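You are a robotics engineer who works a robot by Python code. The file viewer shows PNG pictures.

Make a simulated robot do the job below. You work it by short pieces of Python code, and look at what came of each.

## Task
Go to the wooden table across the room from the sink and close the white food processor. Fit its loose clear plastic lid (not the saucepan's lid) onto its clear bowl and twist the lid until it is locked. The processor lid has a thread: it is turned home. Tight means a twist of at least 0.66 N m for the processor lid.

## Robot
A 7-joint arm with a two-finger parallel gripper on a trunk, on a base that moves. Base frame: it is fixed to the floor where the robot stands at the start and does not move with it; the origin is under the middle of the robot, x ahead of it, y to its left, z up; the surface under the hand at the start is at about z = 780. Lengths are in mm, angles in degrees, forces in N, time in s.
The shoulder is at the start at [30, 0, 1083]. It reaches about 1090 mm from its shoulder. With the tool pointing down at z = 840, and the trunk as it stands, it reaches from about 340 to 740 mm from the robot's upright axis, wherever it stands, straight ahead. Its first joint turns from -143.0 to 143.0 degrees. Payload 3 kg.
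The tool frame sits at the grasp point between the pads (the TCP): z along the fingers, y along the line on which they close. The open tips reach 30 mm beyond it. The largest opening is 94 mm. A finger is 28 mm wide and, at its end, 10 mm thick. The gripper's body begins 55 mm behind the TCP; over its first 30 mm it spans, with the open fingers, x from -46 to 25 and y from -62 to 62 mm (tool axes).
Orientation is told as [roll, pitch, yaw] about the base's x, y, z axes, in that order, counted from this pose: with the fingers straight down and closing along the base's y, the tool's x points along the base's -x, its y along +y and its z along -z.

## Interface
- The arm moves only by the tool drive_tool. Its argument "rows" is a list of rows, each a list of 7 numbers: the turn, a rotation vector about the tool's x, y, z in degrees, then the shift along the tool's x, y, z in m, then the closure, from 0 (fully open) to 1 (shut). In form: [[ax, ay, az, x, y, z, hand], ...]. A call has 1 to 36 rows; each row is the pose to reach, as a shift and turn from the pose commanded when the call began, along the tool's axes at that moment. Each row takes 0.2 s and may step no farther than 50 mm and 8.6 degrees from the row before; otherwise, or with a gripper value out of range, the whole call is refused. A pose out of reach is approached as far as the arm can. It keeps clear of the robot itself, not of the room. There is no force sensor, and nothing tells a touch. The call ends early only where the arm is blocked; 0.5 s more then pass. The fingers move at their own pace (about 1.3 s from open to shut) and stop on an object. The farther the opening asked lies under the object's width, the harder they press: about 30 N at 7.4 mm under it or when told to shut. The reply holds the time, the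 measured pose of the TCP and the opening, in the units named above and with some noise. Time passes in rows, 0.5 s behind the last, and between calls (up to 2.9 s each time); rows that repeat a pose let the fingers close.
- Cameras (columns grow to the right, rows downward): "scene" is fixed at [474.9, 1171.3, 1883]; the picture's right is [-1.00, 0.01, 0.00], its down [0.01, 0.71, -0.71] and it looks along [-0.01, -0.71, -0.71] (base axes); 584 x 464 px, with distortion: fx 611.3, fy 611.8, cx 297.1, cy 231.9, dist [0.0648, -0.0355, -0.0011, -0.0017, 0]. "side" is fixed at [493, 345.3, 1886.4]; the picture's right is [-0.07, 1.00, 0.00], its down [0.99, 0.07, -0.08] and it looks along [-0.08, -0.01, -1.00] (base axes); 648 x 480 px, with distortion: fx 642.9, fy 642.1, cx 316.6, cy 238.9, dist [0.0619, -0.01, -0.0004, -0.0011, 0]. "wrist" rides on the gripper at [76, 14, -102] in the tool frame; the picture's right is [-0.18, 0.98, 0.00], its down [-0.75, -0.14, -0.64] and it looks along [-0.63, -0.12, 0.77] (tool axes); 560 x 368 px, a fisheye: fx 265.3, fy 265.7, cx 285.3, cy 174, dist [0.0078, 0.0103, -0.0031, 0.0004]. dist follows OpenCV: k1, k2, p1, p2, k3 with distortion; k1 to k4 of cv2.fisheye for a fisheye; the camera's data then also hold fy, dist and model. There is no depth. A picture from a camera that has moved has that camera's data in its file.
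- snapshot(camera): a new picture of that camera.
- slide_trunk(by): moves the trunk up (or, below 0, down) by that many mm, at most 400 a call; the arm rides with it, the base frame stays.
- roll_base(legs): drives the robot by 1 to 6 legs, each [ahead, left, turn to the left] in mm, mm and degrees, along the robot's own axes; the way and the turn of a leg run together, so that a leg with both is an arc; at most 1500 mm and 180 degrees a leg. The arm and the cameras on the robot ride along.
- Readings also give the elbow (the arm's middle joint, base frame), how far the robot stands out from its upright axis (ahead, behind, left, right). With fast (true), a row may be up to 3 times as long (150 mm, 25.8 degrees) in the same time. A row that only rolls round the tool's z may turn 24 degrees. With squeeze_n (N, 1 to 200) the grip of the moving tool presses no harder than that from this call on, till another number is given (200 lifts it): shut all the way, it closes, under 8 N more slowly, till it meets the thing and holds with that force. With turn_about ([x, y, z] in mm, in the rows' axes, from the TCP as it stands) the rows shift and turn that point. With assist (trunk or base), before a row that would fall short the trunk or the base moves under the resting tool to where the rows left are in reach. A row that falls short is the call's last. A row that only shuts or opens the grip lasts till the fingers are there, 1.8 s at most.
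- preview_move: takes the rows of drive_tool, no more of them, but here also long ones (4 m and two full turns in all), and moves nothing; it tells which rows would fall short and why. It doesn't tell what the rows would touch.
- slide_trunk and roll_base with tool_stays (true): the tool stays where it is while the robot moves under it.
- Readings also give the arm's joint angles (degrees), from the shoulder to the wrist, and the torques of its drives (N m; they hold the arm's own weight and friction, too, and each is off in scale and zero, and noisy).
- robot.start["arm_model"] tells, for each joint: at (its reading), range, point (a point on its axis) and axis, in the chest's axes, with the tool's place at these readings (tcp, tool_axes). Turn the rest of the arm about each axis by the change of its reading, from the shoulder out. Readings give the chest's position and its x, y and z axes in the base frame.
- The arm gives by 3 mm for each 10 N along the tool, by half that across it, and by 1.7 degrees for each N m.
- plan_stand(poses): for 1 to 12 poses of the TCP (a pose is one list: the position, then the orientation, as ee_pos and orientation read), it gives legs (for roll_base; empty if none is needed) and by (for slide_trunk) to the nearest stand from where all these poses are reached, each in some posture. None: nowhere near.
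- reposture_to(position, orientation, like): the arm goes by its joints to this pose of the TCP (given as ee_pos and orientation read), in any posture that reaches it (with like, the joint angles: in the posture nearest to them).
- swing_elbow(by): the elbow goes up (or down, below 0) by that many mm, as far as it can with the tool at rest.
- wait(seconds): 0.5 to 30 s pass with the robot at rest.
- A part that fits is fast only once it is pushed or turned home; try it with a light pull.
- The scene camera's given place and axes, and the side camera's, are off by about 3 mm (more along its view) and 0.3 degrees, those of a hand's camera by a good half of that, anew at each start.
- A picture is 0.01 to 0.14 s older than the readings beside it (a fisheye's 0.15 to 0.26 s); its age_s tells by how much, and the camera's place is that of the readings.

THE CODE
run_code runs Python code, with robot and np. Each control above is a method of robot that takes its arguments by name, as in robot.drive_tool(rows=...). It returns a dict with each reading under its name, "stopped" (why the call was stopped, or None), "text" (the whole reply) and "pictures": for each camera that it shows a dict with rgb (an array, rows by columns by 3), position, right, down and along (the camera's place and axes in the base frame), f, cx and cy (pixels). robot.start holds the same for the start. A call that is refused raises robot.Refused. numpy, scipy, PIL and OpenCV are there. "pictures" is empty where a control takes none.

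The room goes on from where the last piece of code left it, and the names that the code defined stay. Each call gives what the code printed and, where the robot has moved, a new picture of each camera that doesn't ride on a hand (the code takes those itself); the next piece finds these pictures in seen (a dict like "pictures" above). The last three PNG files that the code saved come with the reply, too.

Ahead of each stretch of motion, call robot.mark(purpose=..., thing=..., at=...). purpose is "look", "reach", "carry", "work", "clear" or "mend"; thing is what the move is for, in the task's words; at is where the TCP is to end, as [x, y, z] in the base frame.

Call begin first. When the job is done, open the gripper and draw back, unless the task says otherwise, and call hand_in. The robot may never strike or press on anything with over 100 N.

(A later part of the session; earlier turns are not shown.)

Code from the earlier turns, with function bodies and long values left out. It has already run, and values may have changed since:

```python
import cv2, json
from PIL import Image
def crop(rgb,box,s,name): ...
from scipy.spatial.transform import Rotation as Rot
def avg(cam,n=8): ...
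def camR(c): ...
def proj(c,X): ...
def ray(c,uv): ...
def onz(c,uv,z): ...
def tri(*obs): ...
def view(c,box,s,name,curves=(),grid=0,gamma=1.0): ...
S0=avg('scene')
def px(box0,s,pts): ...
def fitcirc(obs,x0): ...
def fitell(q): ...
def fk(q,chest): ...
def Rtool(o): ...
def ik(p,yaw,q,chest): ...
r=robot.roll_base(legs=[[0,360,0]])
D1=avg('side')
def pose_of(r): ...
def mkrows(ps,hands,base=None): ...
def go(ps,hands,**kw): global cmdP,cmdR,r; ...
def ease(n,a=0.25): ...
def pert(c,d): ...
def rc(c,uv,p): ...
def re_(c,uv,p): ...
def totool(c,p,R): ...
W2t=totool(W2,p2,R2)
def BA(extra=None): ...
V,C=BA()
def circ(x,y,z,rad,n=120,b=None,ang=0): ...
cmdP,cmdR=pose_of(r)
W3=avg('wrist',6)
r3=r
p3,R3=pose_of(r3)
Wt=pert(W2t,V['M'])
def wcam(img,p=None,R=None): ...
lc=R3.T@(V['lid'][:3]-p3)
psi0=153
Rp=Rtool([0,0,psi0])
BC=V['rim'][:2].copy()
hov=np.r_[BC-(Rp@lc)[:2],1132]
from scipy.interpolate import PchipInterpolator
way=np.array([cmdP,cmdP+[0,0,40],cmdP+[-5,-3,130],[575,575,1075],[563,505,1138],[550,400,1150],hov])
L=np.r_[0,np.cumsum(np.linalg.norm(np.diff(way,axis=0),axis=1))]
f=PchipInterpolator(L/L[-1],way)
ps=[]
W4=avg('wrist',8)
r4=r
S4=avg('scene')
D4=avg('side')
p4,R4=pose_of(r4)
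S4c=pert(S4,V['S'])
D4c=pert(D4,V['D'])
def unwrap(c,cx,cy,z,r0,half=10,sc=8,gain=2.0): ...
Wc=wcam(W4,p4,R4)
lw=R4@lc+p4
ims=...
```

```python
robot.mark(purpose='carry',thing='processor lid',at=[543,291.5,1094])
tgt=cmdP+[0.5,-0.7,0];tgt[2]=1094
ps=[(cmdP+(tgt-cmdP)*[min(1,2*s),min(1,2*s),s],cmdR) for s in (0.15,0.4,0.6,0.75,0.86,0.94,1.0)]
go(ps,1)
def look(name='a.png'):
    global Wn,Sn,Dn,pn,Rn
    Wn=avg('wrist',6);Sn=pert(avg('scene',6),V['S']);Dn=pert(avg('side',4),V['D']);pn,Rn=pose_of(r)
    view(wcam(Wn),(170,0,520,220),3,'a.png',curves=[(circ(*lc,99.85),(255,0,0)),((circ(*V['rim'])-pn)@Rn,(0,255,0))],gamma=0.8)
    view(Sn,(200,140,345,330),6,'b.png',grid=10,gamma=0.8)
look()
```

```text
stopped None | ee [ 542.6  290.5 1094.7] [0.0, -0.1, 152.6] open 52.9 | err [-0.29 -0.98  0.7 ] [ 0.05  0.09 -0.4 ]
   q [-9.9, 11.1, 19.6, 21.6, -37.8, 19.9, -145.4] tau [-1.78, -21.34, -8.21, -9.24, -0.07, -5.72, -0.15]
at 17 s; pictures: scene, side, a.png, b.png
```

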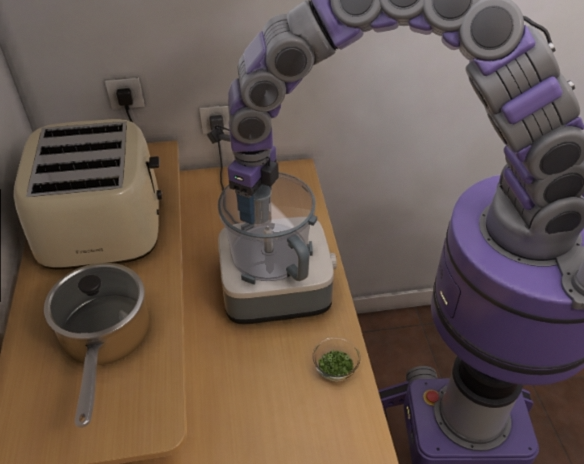

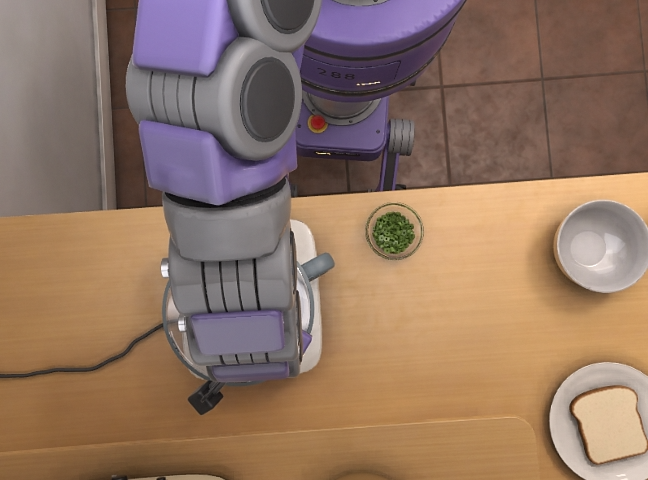

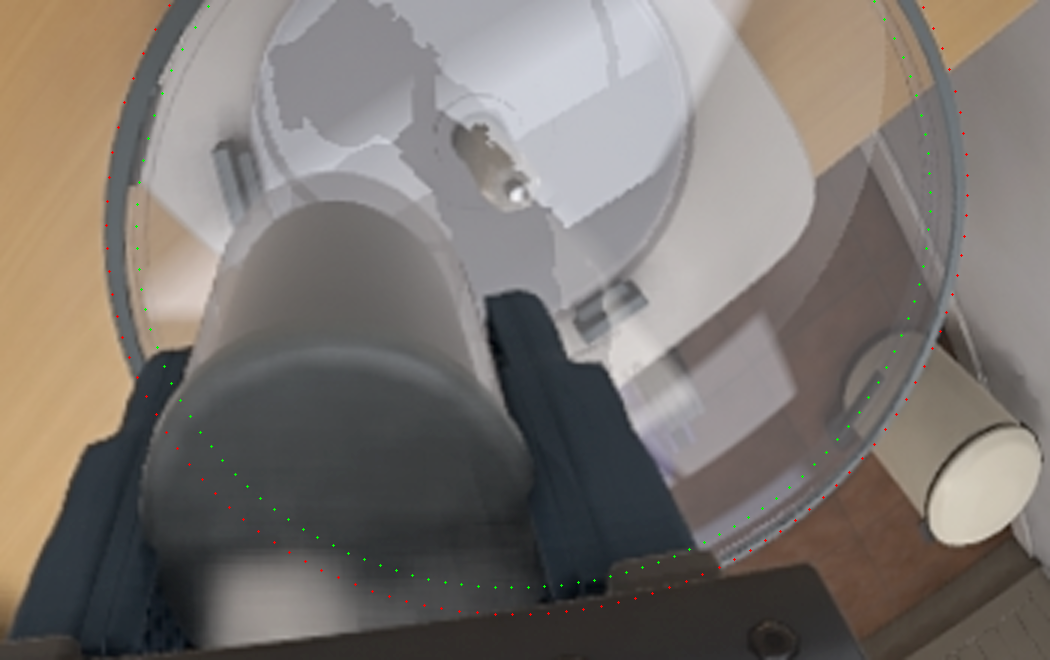

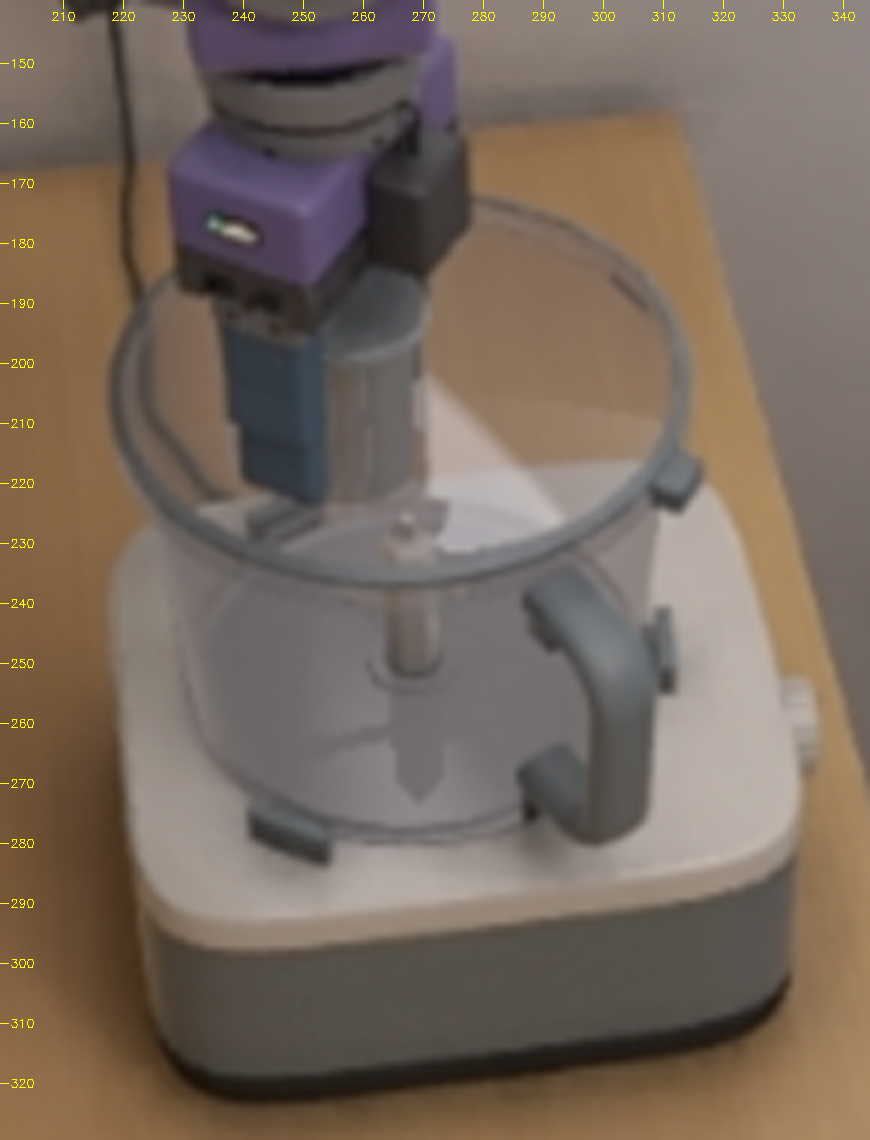

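```python
def jac(q):
    z=np.zeros(3);p,R=fk(q,z);J=np.zeros((6,7))
    for i in range(7):
        d=np.array(q,float);d[i]+=0.01;p1,R1=fk(d,z)
        J[:3,i]=(p1-p)/1000/np.radians(0.01);J[3:,i]=Rot.from_matrix(R1@R.T).as_rotvec()/np.radians(0.01)
    return J
def wrench(rr,tau0):
    J=jac(np.array(rr['joint angles']));dt=np.array(rr['joint torques'])-tau0
    sg=np.array([.5,1.2,.7,.5,.15,.2,.08]);pr=np.array([30,30,30,1.5,1.5,1.5])
    A=np.vstack([J.T/sg[:,None],np.diag(1/pr)]);w=np.linalg.lstsq(A,np.r_[dt/sg,np.zeros(6)],rcond=None)[0]
    return w   # what the hand exerts on the lid (base axes, at the TCP)
tau4=np.array(r4['joint torques'])
print(wrench(r,tau4)); print(jac(np.array(r['joint angles'])))
print(fk(np.array(r['joint angles']),np.array(r['chest position']))[0])
lw=Rn@lc+pn;print(lw)
def seat():
    Wc=wcam(Wn,pn,Rn);lw=Rn@lc+pn
    ims=[unwrap(Wc,*lw,99.85),unwrap(Wc,*V['rim'],gain=4),unwrap(Sn,*BC,lw[2],99.85),unwrap(Dn,*BC,lw[2],99.85)]
    Image.fromarray(np.vstack([np.pad(i,((0,4),(0,0),(0,0))) for i in ims])).save('c.png')
seat()
view(wcam(Wn),(380,0,500,200),6,'a.png',gamma=0.8)
view(wcam(Wn),(195,0,275,130),8,'b.png',gamma=0.8)
```

```text
[ 5.68  1.99 -2.18 -0.19 -0.77  0.22]
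[[-0.07 -0.56 -0.18 -1.3  -0.03 -0.58  0.  ]
 [-0.49 -0.1   0.08  0.67  0.24 -0.07 -0.  ]
 [-0.   -1.31 -0.25 -0.53  0.    0.   -0.  ]
 [ 0.   -0.52  1.65  0.83  0.86 -0.38 -0.  ]
 [ 0.    2.96  0.29  3.29  0.11  2.98  0.  ]
 [-1.    0.   -1.09  2.12 -0.51  0.   -1.  ]]
[ 523.45  300.69 1109.41]
[ 521.81  243.9  1043.89]
at 17 s; pictures: c.png, a.png, b.png
```

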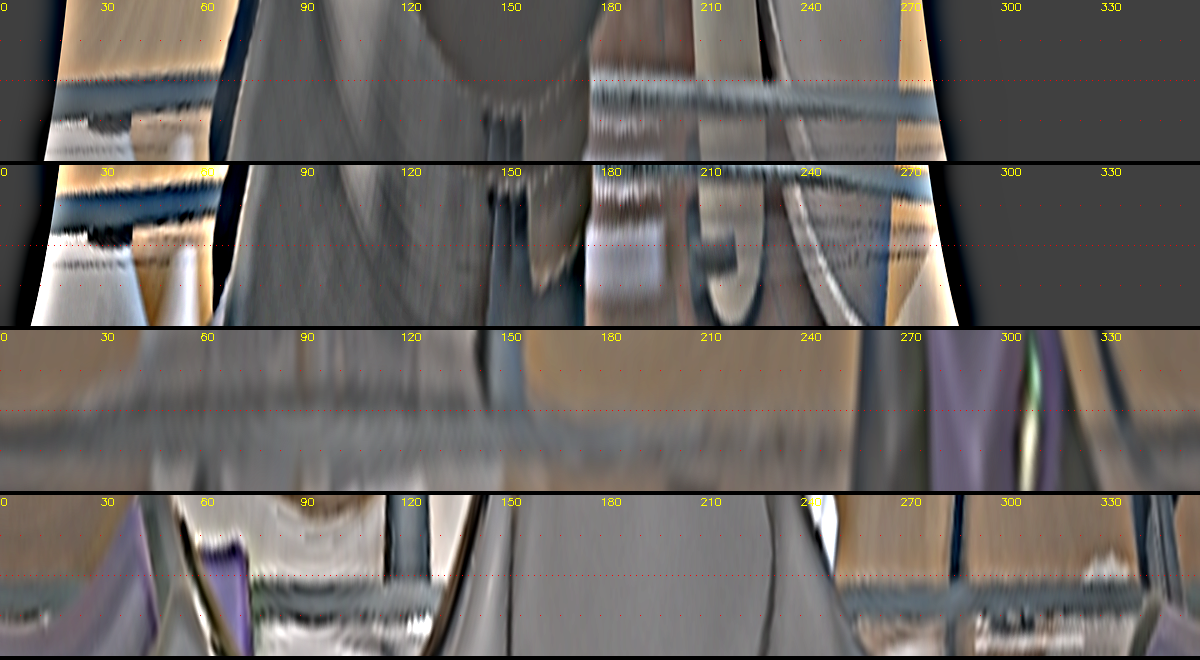

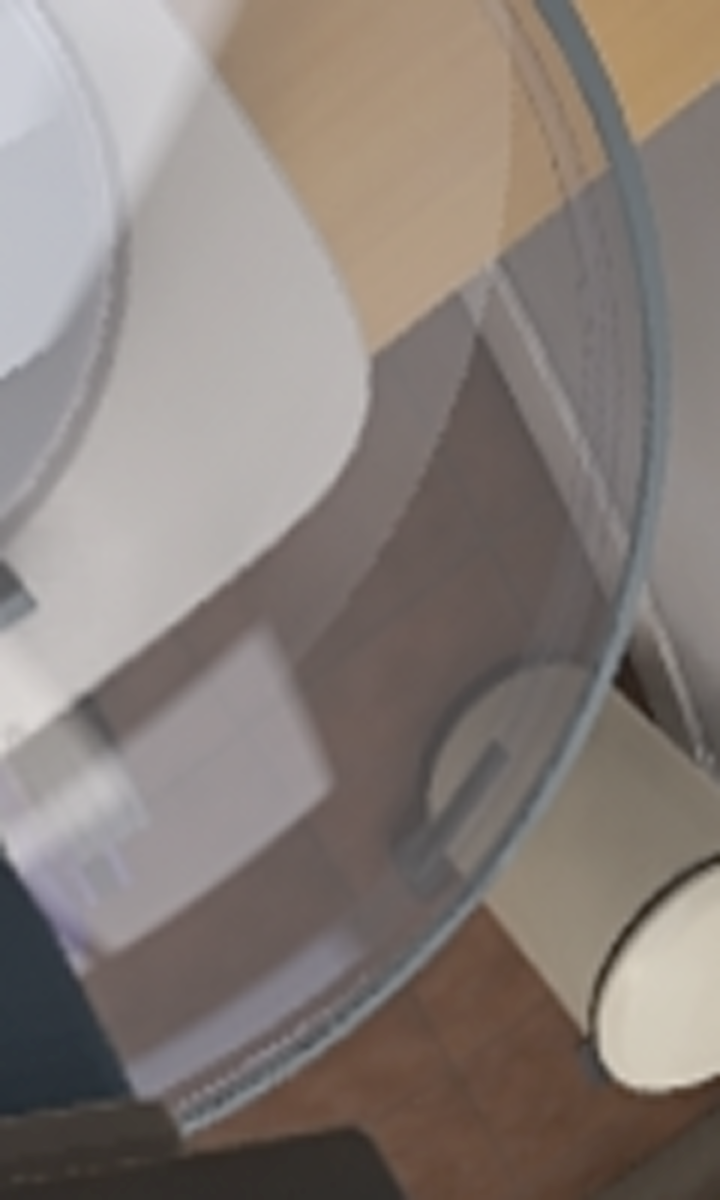

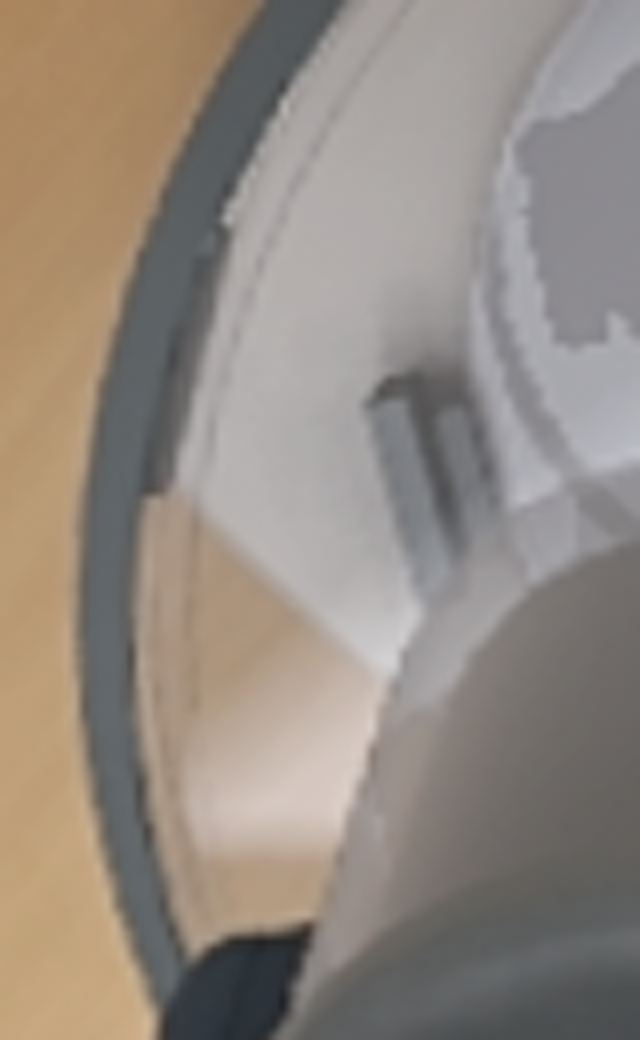

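```python
lc=lc+Rn.T@np.array([-0.4,1.6,0]);print(lc)
psi=153.0
CC=(cmdP+cmdR@lc)[:2]-[0.8,0.3];print(CC)
def onarc(a,z): 
    R=Rtool([0,0,a]);return (np.r_[CC-(R@lc)[:2],z],R)
def twist(d,z,n=None):
    global psi
    n=n or max(2,int(np.ceil(abs(d)/5)));z0=cmdP[2]
    ps=[onarc(psi-d*(i+1)/n,z0+(z-z0)*min(1,2*(i+1)/n)) for i in range(n)]
    go(ps,1);psi-=d
    w=wrench(r,tau4);p,R=pose_of(r);rad=(p-np.r_[BC,p[2]])/1000
    print('   psi',psi,'wrench',w,'cw twist',-(w[5]+np.cross(rad,w[:3])[2]).round(2),'centre',p+R@lc)
    return w
robot.mark(purpose='work',thing='processor lid',at=[float(x) for x in onarc(120,1092)[0]])
twist(12,1092.5,3)
look();seat()
```

```text
[ 1.99 49.7  50.81]
[521.29 246.  ]
stopped None | ee [ 550.2  286.4 1094.1] [-0.1, -0.1, 141.8] open 52.9 | err [-0.83  0.53  1.6 ] [0.14 0.02 0.8 ]
   q [-9.4, 11.5, 18.9, 21.0, -35.6, 20.0, -136.6] tau [-1.29, -13.25, -4.42, 2.64, 0.74, -0.66, 0.5]
   psi 141.0 wrench [-2.7   2.76 -4.82 -0.08 -0.7  -0.42] cw twist 0.23 centre [ 521.01  246.24 1043.2 ]
at 18 s; pictures: scene, side, a.png, b.png, c.png
```

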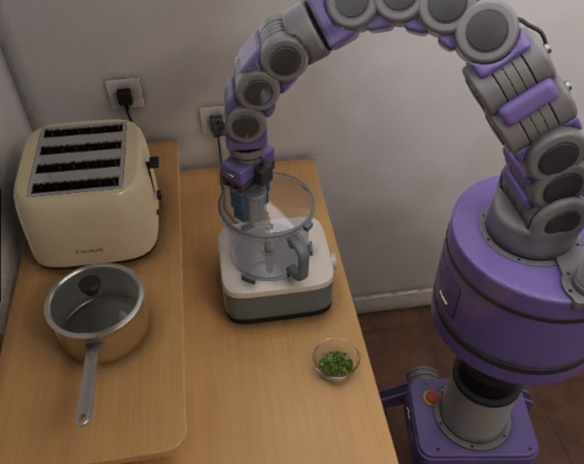

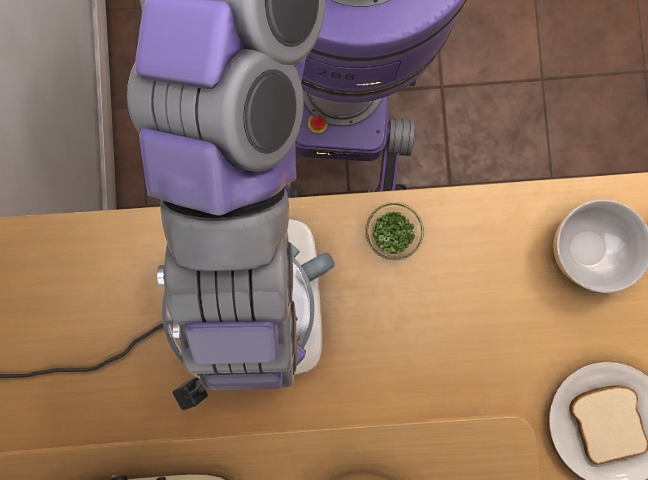

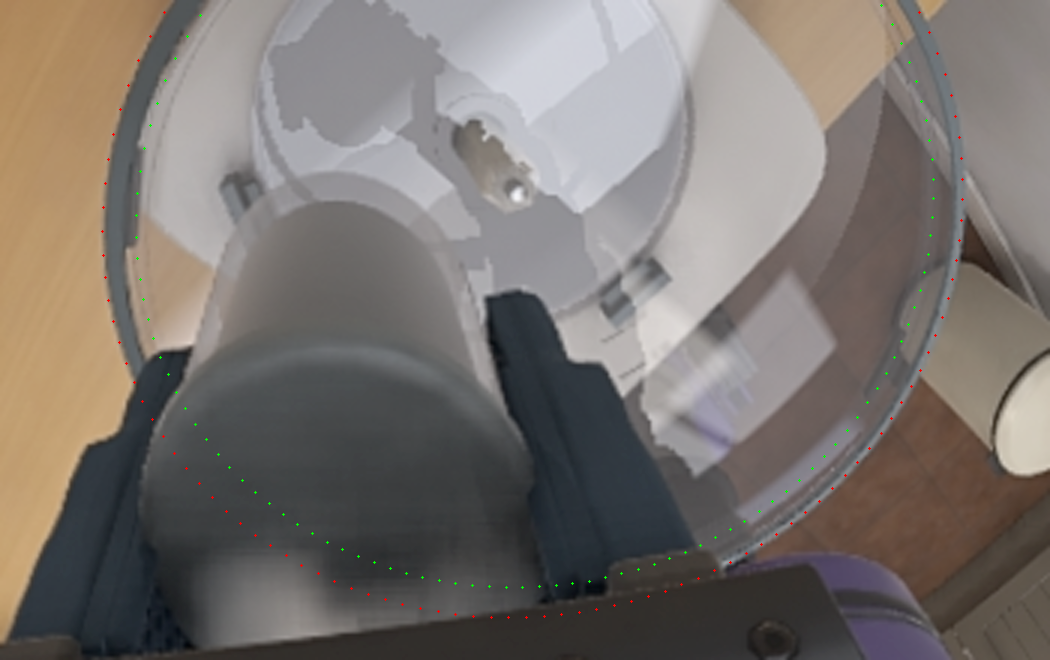

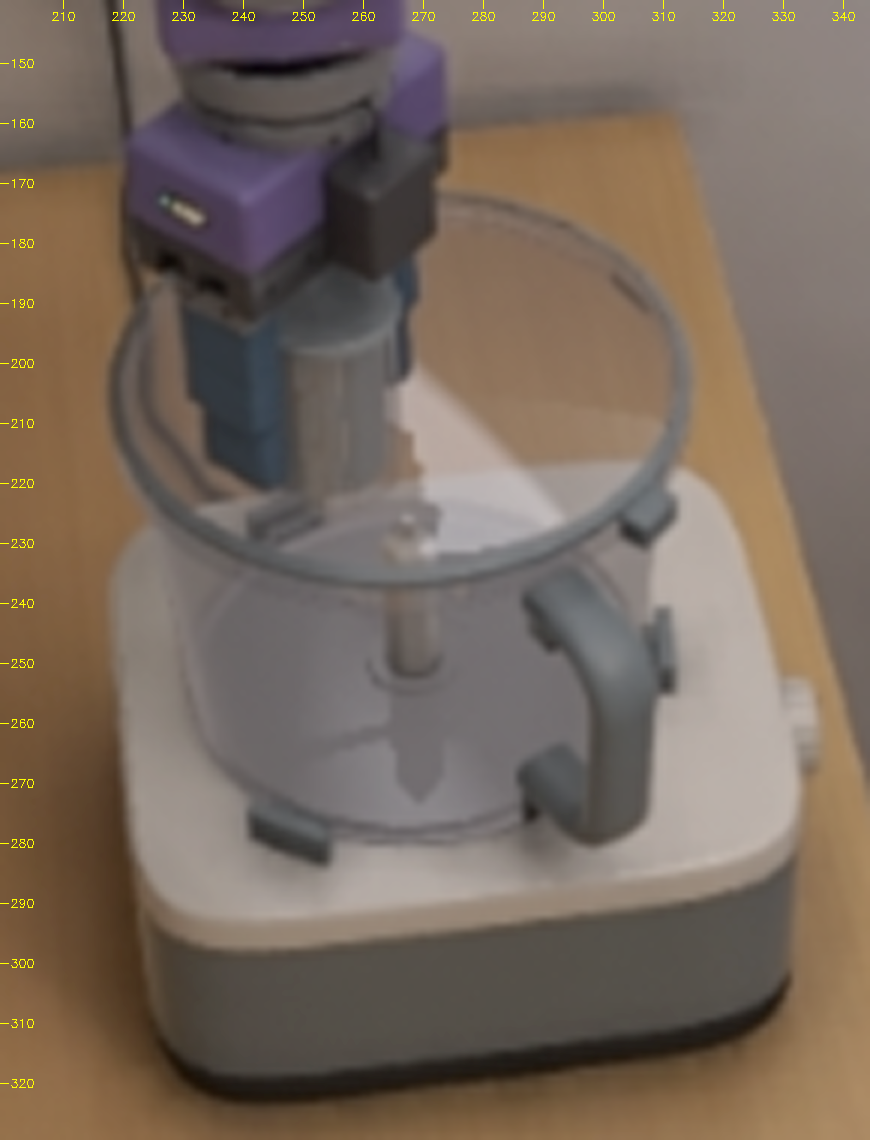

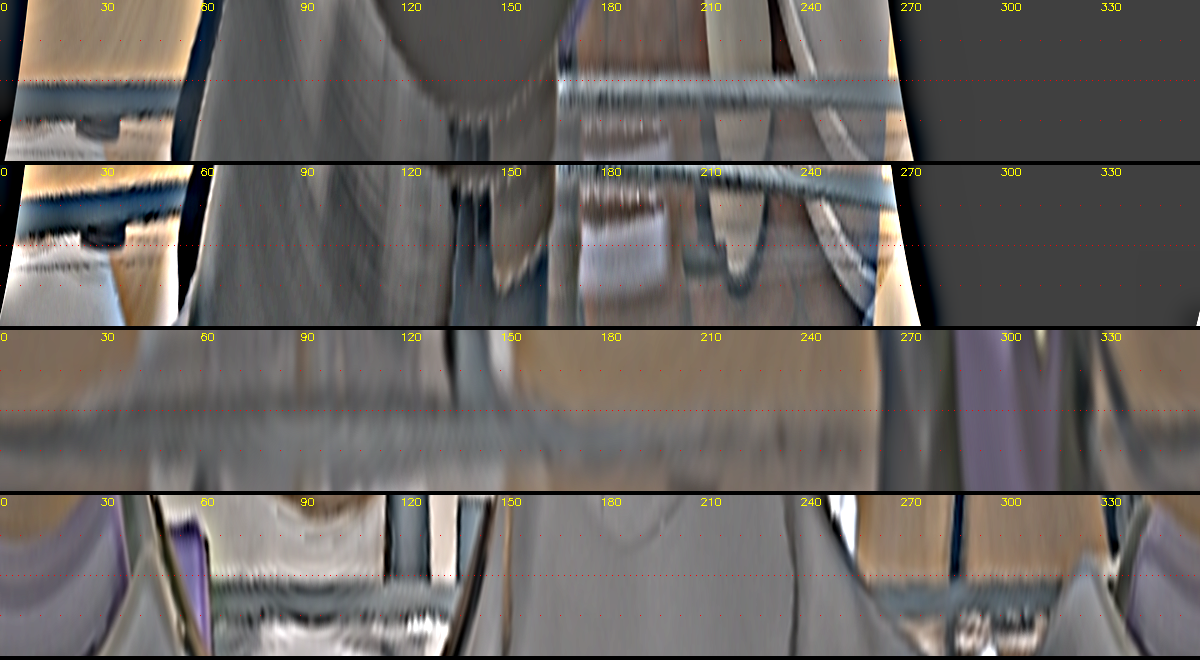

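```python
def gray(a): return cv2.GaussianBlur(cv2.cvtColor(a,cv2.COLOR_RGB2GRAY).astype(np.float32),(0,0),0.8)
def shift(a,b,box):
    x0,y0,x1,y1=box;M=np.eye(2,3,dtype=np.float32)
    try: _,M=cv2.findTransformECC(gray(a)[y0:y1,x0:x1],gray(b)[y0:y1,x0:x1],M,cv2.MOTION_TRANSLATION,(3,60,1e-4),None,1)
    except cv2.error: return np.array([9,9.])
    return M[:,2]
def moved():
    im=robot.snapshot(camera='scene')['pictures']['scene']['rgb']
    s=np.array([shift(S0['rgb'],im,b) for b in [(215,285,250,328),(310,275,342,322),(283,250,315,286)]])
    print('   shifts',s.ravel());return np.abs(s).max()
moved()
for i in range(3):
    w=twist(11,1092.5,3);m=moved()
    e=(r['orientation'][2]-psi+180)%360-180
    if r['stopped'] or r['joint torques'][6]>0.8 or e>1.5 or m>0.7: break
look();seat()
```

```text
shifts [ 0.    0.07 -0.1   0.14  0.1   0.03]
stopped None | ee [ 557.8  280.3 1093.9] [0.0, -0.1, 131.4] open 52.9 | err [-0.29  0.84  1.4 ] [0.08 0.07 1.4 ]
   q [-8.9, 12.0, 18.4, 20.4, -33.7, 20.2, -128.1] tau [-0.18, -16.11, -5.42, -1.8, 0.38, -1.27, 0.58]
   psi 130.0 wrench [-0.77  0.76 -2.88  0.01 -0.55 -0.51] cw twist 0.45 centre [ 521.77  246.01 1043.09]
   shifts [ 0.01  0.08 -0.11  0.12  0.08  0.03]
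stopped None | ee [ 561.   276.3 1094.5] [0.1, -0.1, 121.9] open 53.9 | err [-2.8   4.47  2.  ] [0.04 0.14 2.9 ]
   q [-8.3, 12.4, 17.9, 20.0, -32.1, 20.4, -120.4] tau [2.27, -8.18, -2.81, -7.31, -0.08, -4.27, 1.54]
   psi 119.0 wrench [  3.    -2.95 -10.69   0.07  -0.84  -1.46] cw twist 1.67 centre [ 519.73  248.38 1043.78]
   shifts [-0.02  0.04 -0.18  0.17  0.05  0.08]
at 19 s; pictures: scene, side, a.png, b.png, c.png
```

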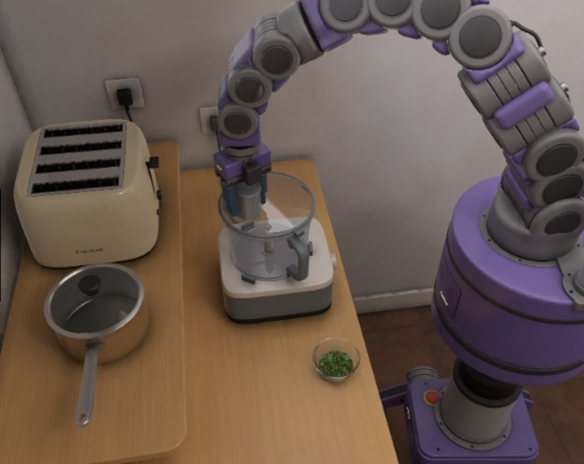

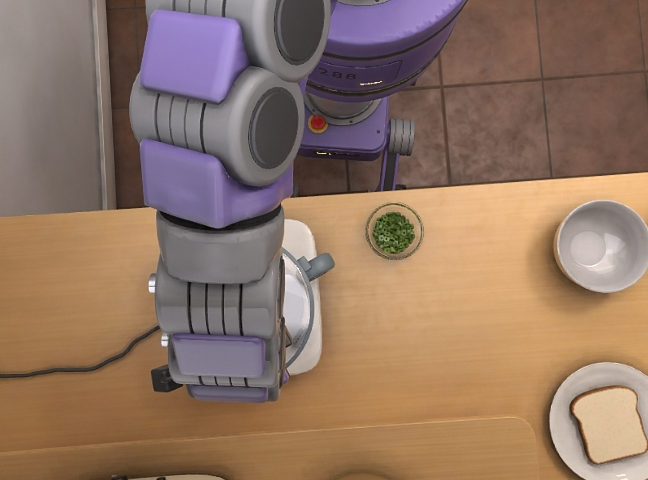

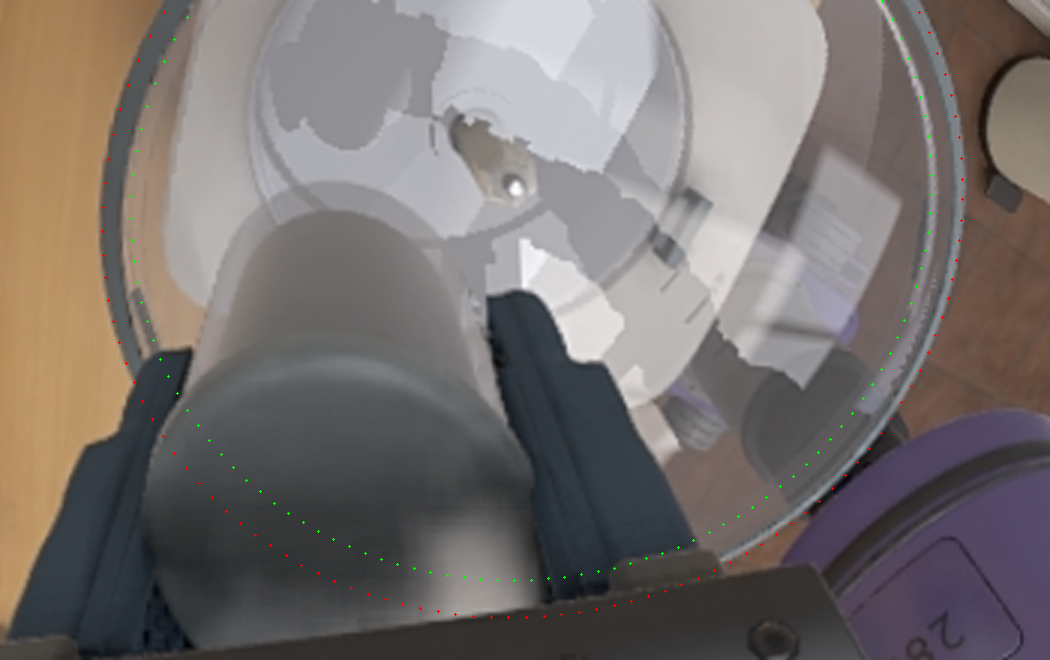

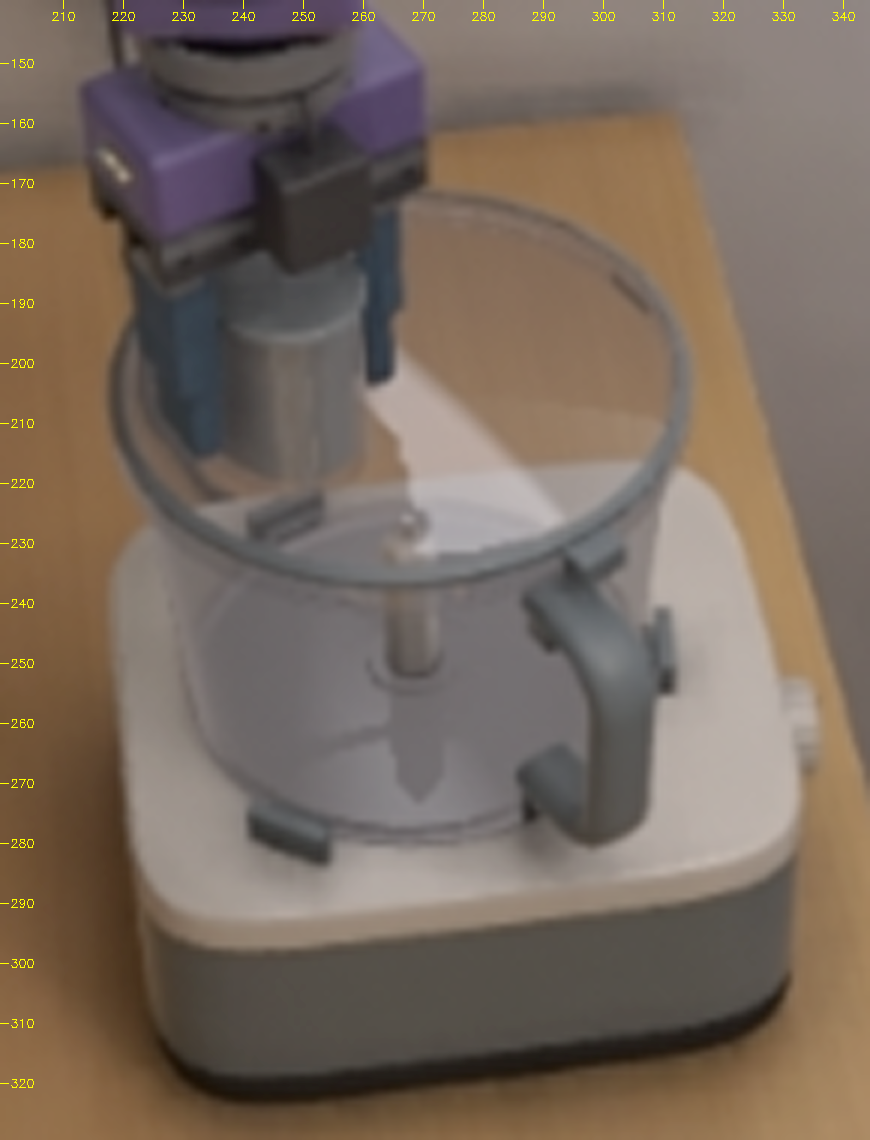

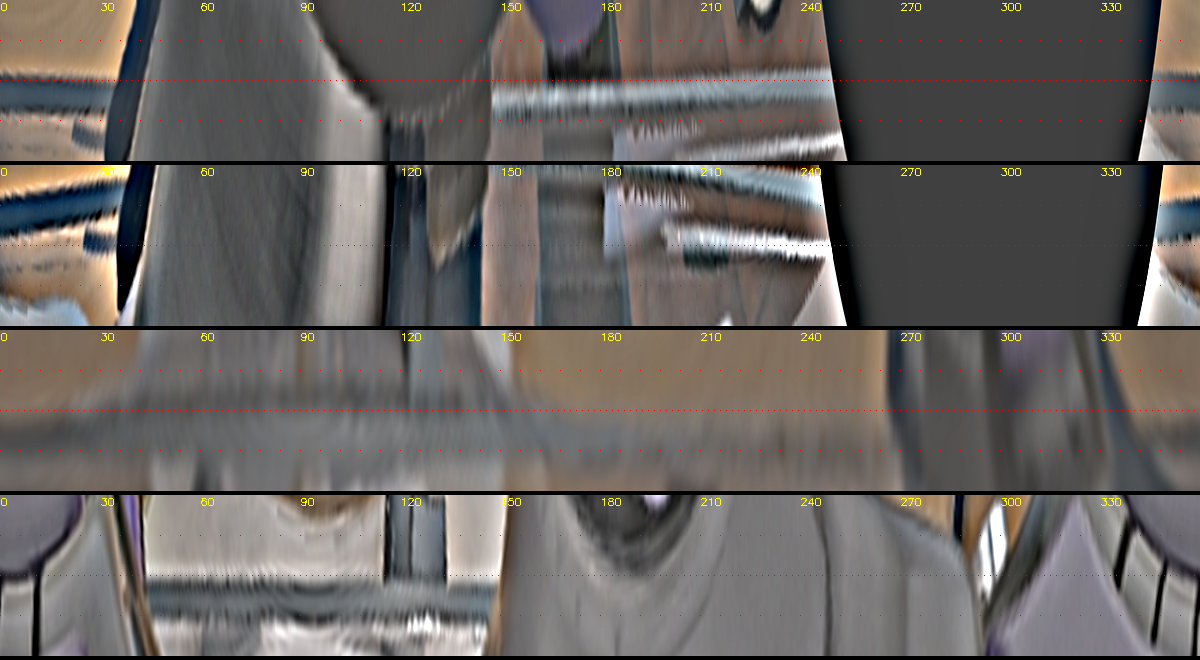

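```python
Sa,Da,Wa=Sn,Dn,Wn
robot.mark(purpose='work',thing='processor lid',at=[float(x) for x in onarc(psi,1097)[0]])
twist(0,1097,2);moved()
look();seat()
print('tab shift scene',shift(Sa['rgb'],Sn['rgb'],(290,222,310,240)),'rim shifts',shift(Sa['rgb'],Sn['rgb'],(225,226,255,242)),shift(Sa['rgb'],Sn['rgb'],(285,168,320,205)))
```

```text
stopped None | ee [ 561.3  276.2 1094.5] [0.1, 0.0, 121.4] open 53.5 | err [-2.5   4.37 -2.5 ] [-0.05  0.09  2.4 ]
   q [-8.2, 12.3, 17.8, 20.0, -32.1, 20.4, -119.8] tau [3.06, -24.92, -5.64, -19.0, -0.56, -3.74, 1.42]
   psi 119.0 wrench [ 8.54 -6.    1.84  0.49  0.41 -1.34] cw twist 1.84 centre [ 519.84  248.56 1043.78]
   shifts [-0.41  0.08 -0.59  0.53 -0.32  0.31]
tab shift scene [-0.24  0.09] rim shifts [-0.05  0.07] [-0.14  0.08]
at 20 s; pictures: scene, side, a.png, b.png, c.png
```

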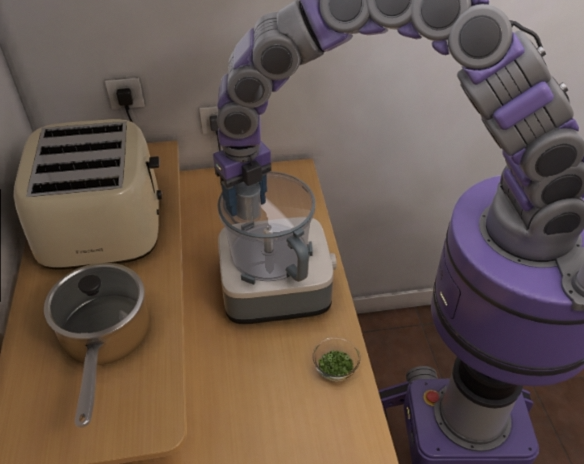

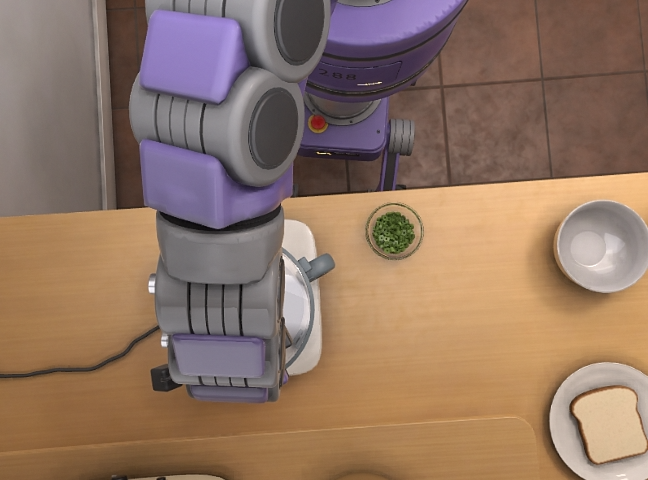

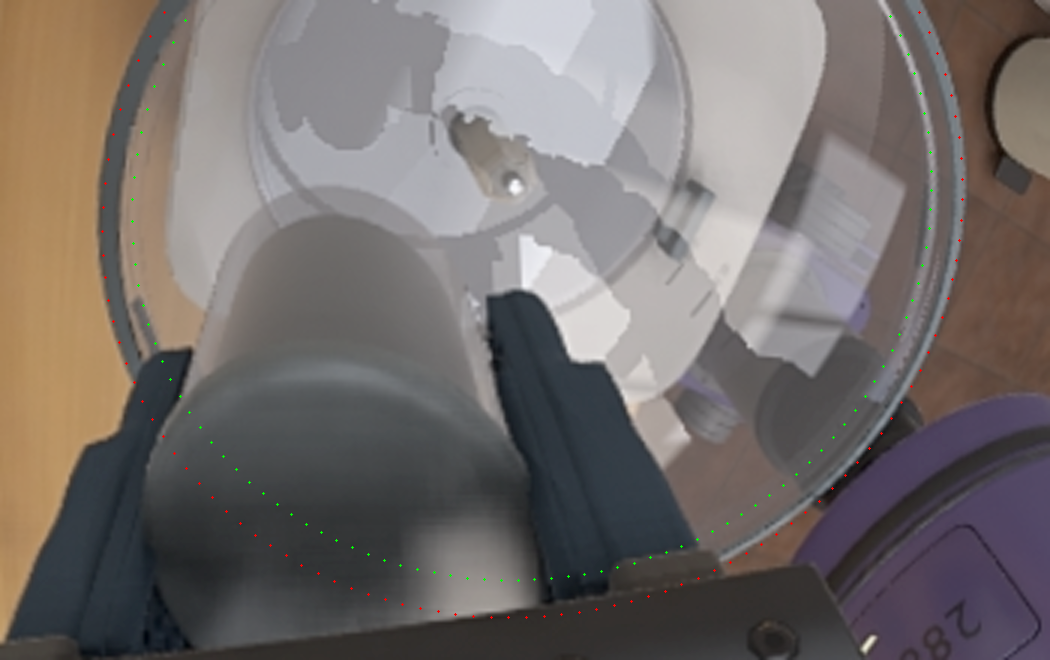

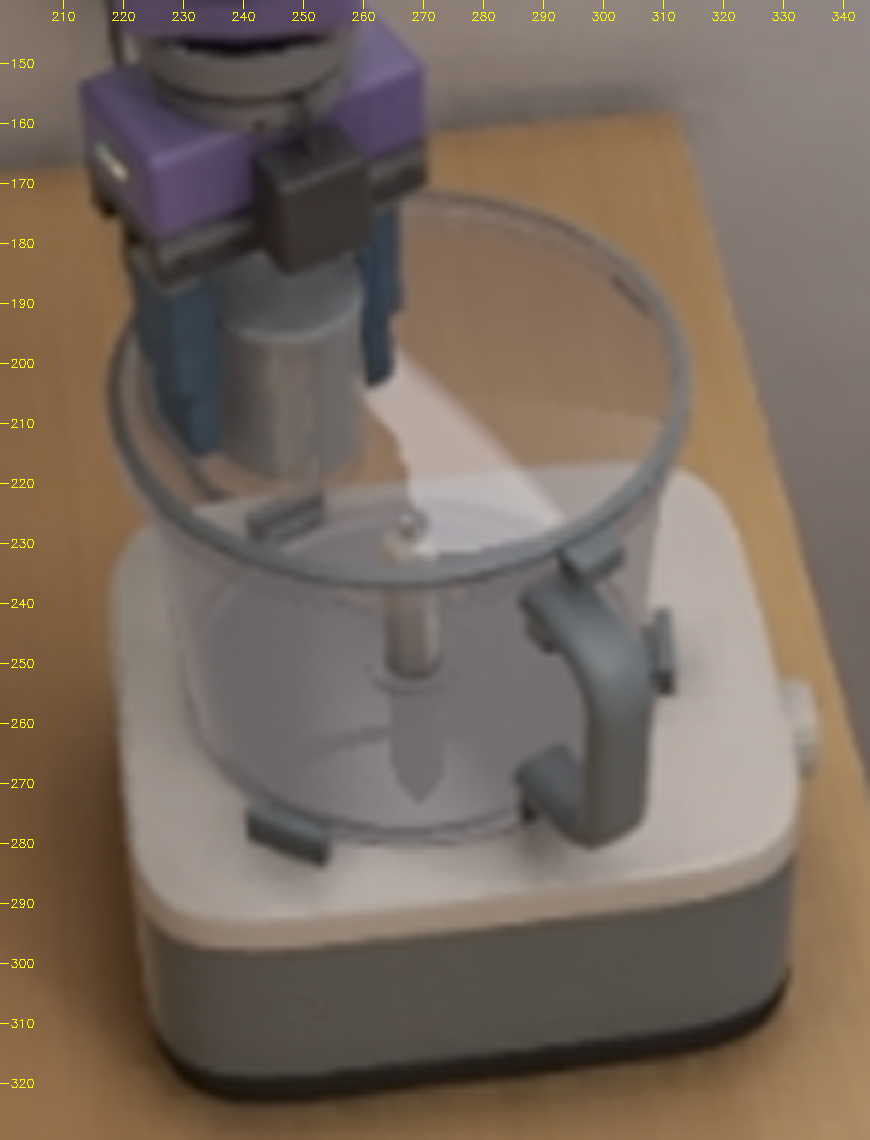

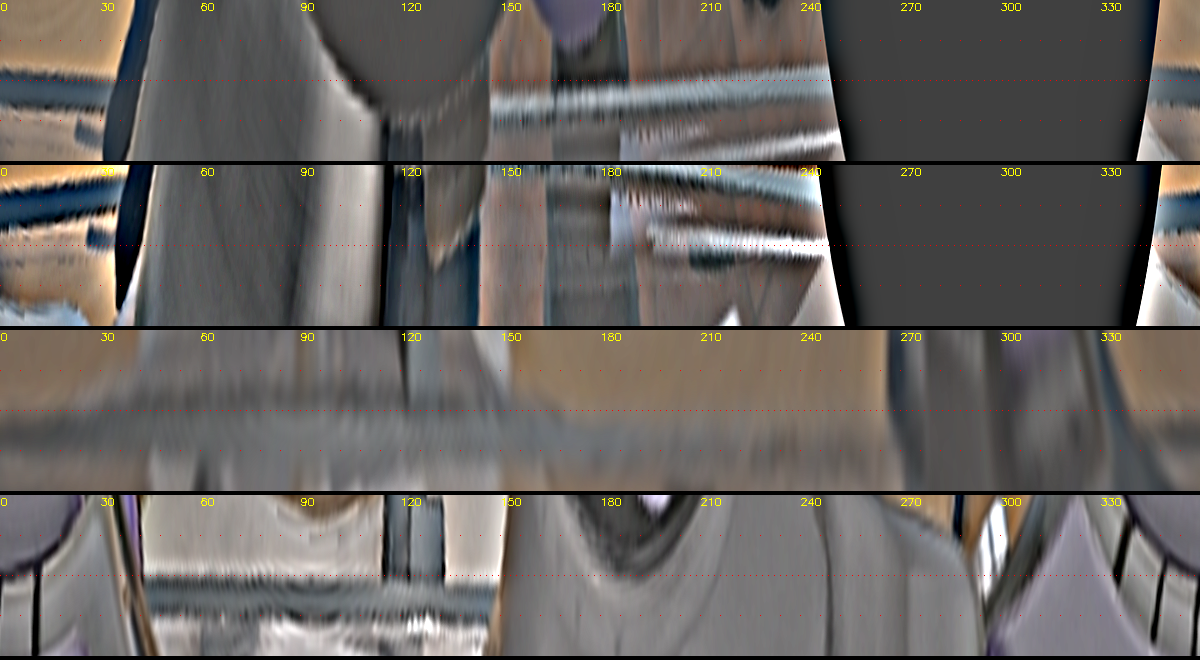

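```python
tgt=cmdP+[0,0,110]
robot.mark(purpose='clear',thing='processor lid',at=[float(x) for x in tgt])
ps=[(cmdP.copy(),cmdR)]+[(cmdP+(tgt-cmdP)*s,cmdR) for s in ease(6,0.35)]
go(ps,[0.1,0,0,0,0,0,0]);moved()
Sb=Sn
Wn=avg('wrist',6);Sn=pert(avg('scene',8),V['S']);Dn=pert(avg('side',6),V['D']);pn,Rn=pose_of(r)
print('tab shift',shift(Sb['rgb'],Sn['rgb'],(290,222,310,240)),'rim',shift(Sb['rgb'],Sn['rgb'],(225,226,255,242)),shift(Sb['rgb'],Sn['rgb'],(285,168,320,205)))
view(Sn,(200,140,345,330),6,'b.png',grid=10,gamma=0.8)
view(wcam(Wn),(0,0,560,368),2,'a.png',gamma=0.8)
```

```text
stopped None | ee [ 563.2  271.3 1206.7] [0.1, 0.0, 119.5] open 93.5 | err [-0.6  -0.53 -0.3 ] [-0.05  0.09  0.5 ]
   q [-10.9, 10.0, 16.8, 16.7, -29.2, 26.5, -121.4] tau [-0.13, -15.72, -6.6, -1.66, -0.12, 0.09, 0.15]
   shifts [-0.56  0.02 -0.62  0.59 -0.45  0.42]
tab shift [-0.01  0.11] rim [0.02 0.14] [-0.12  0.02]
at 22 s; pictures: scene, side, b.png, a.png
```

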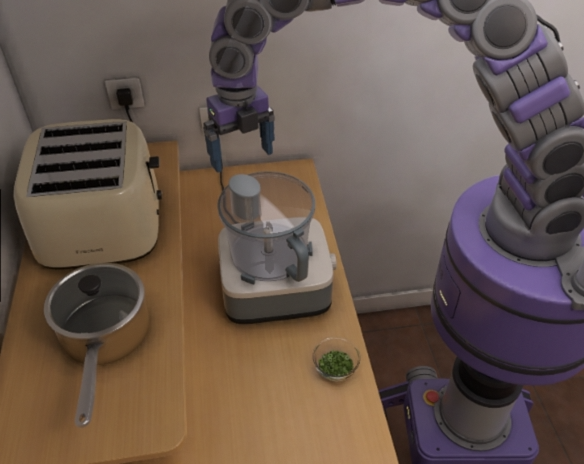

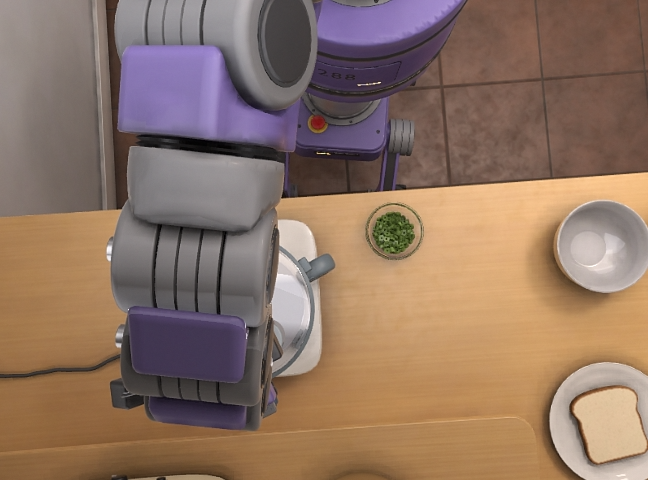

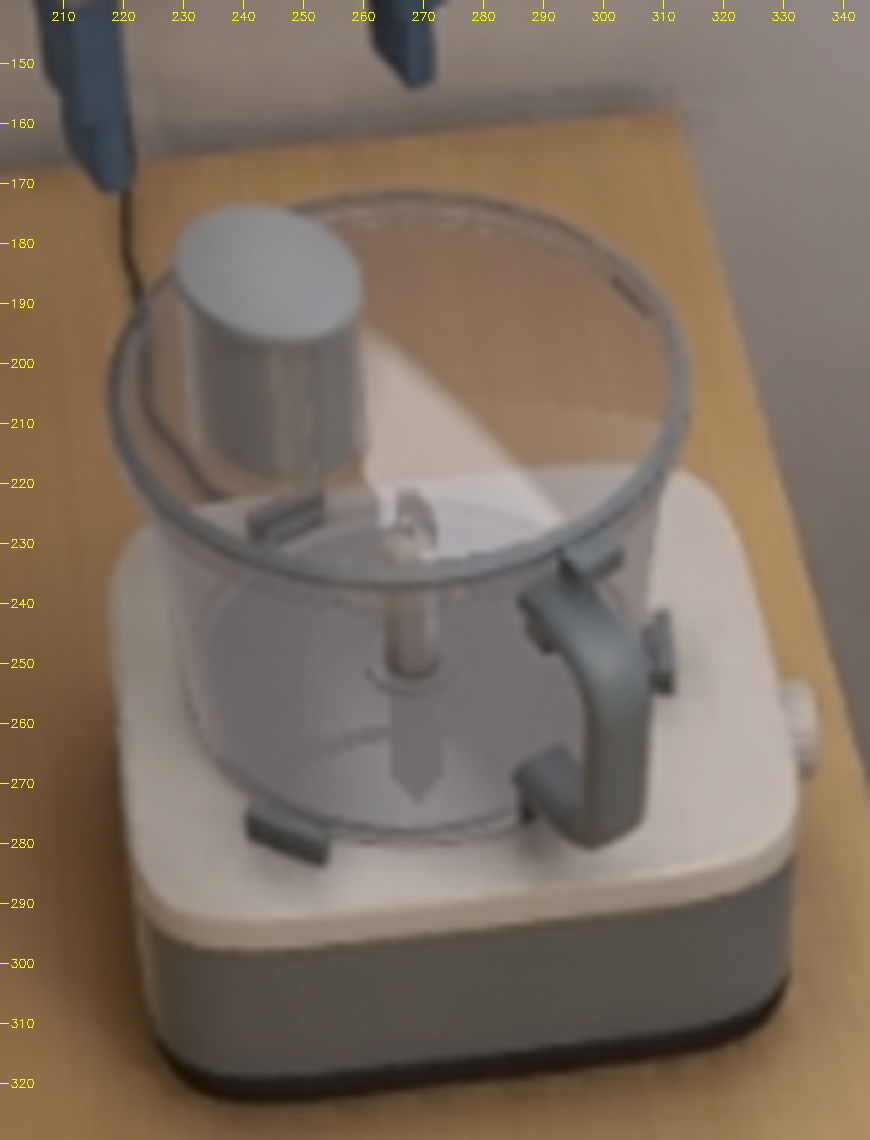

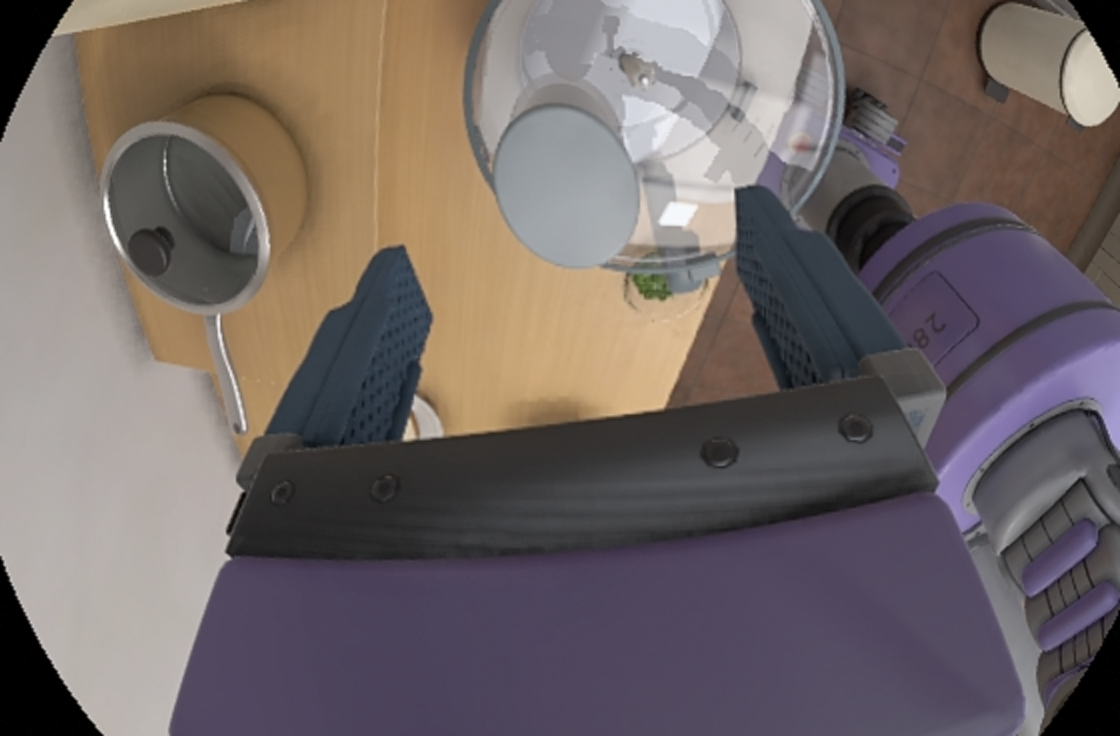

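Request:
hand_in()

```text
Handed in.
```

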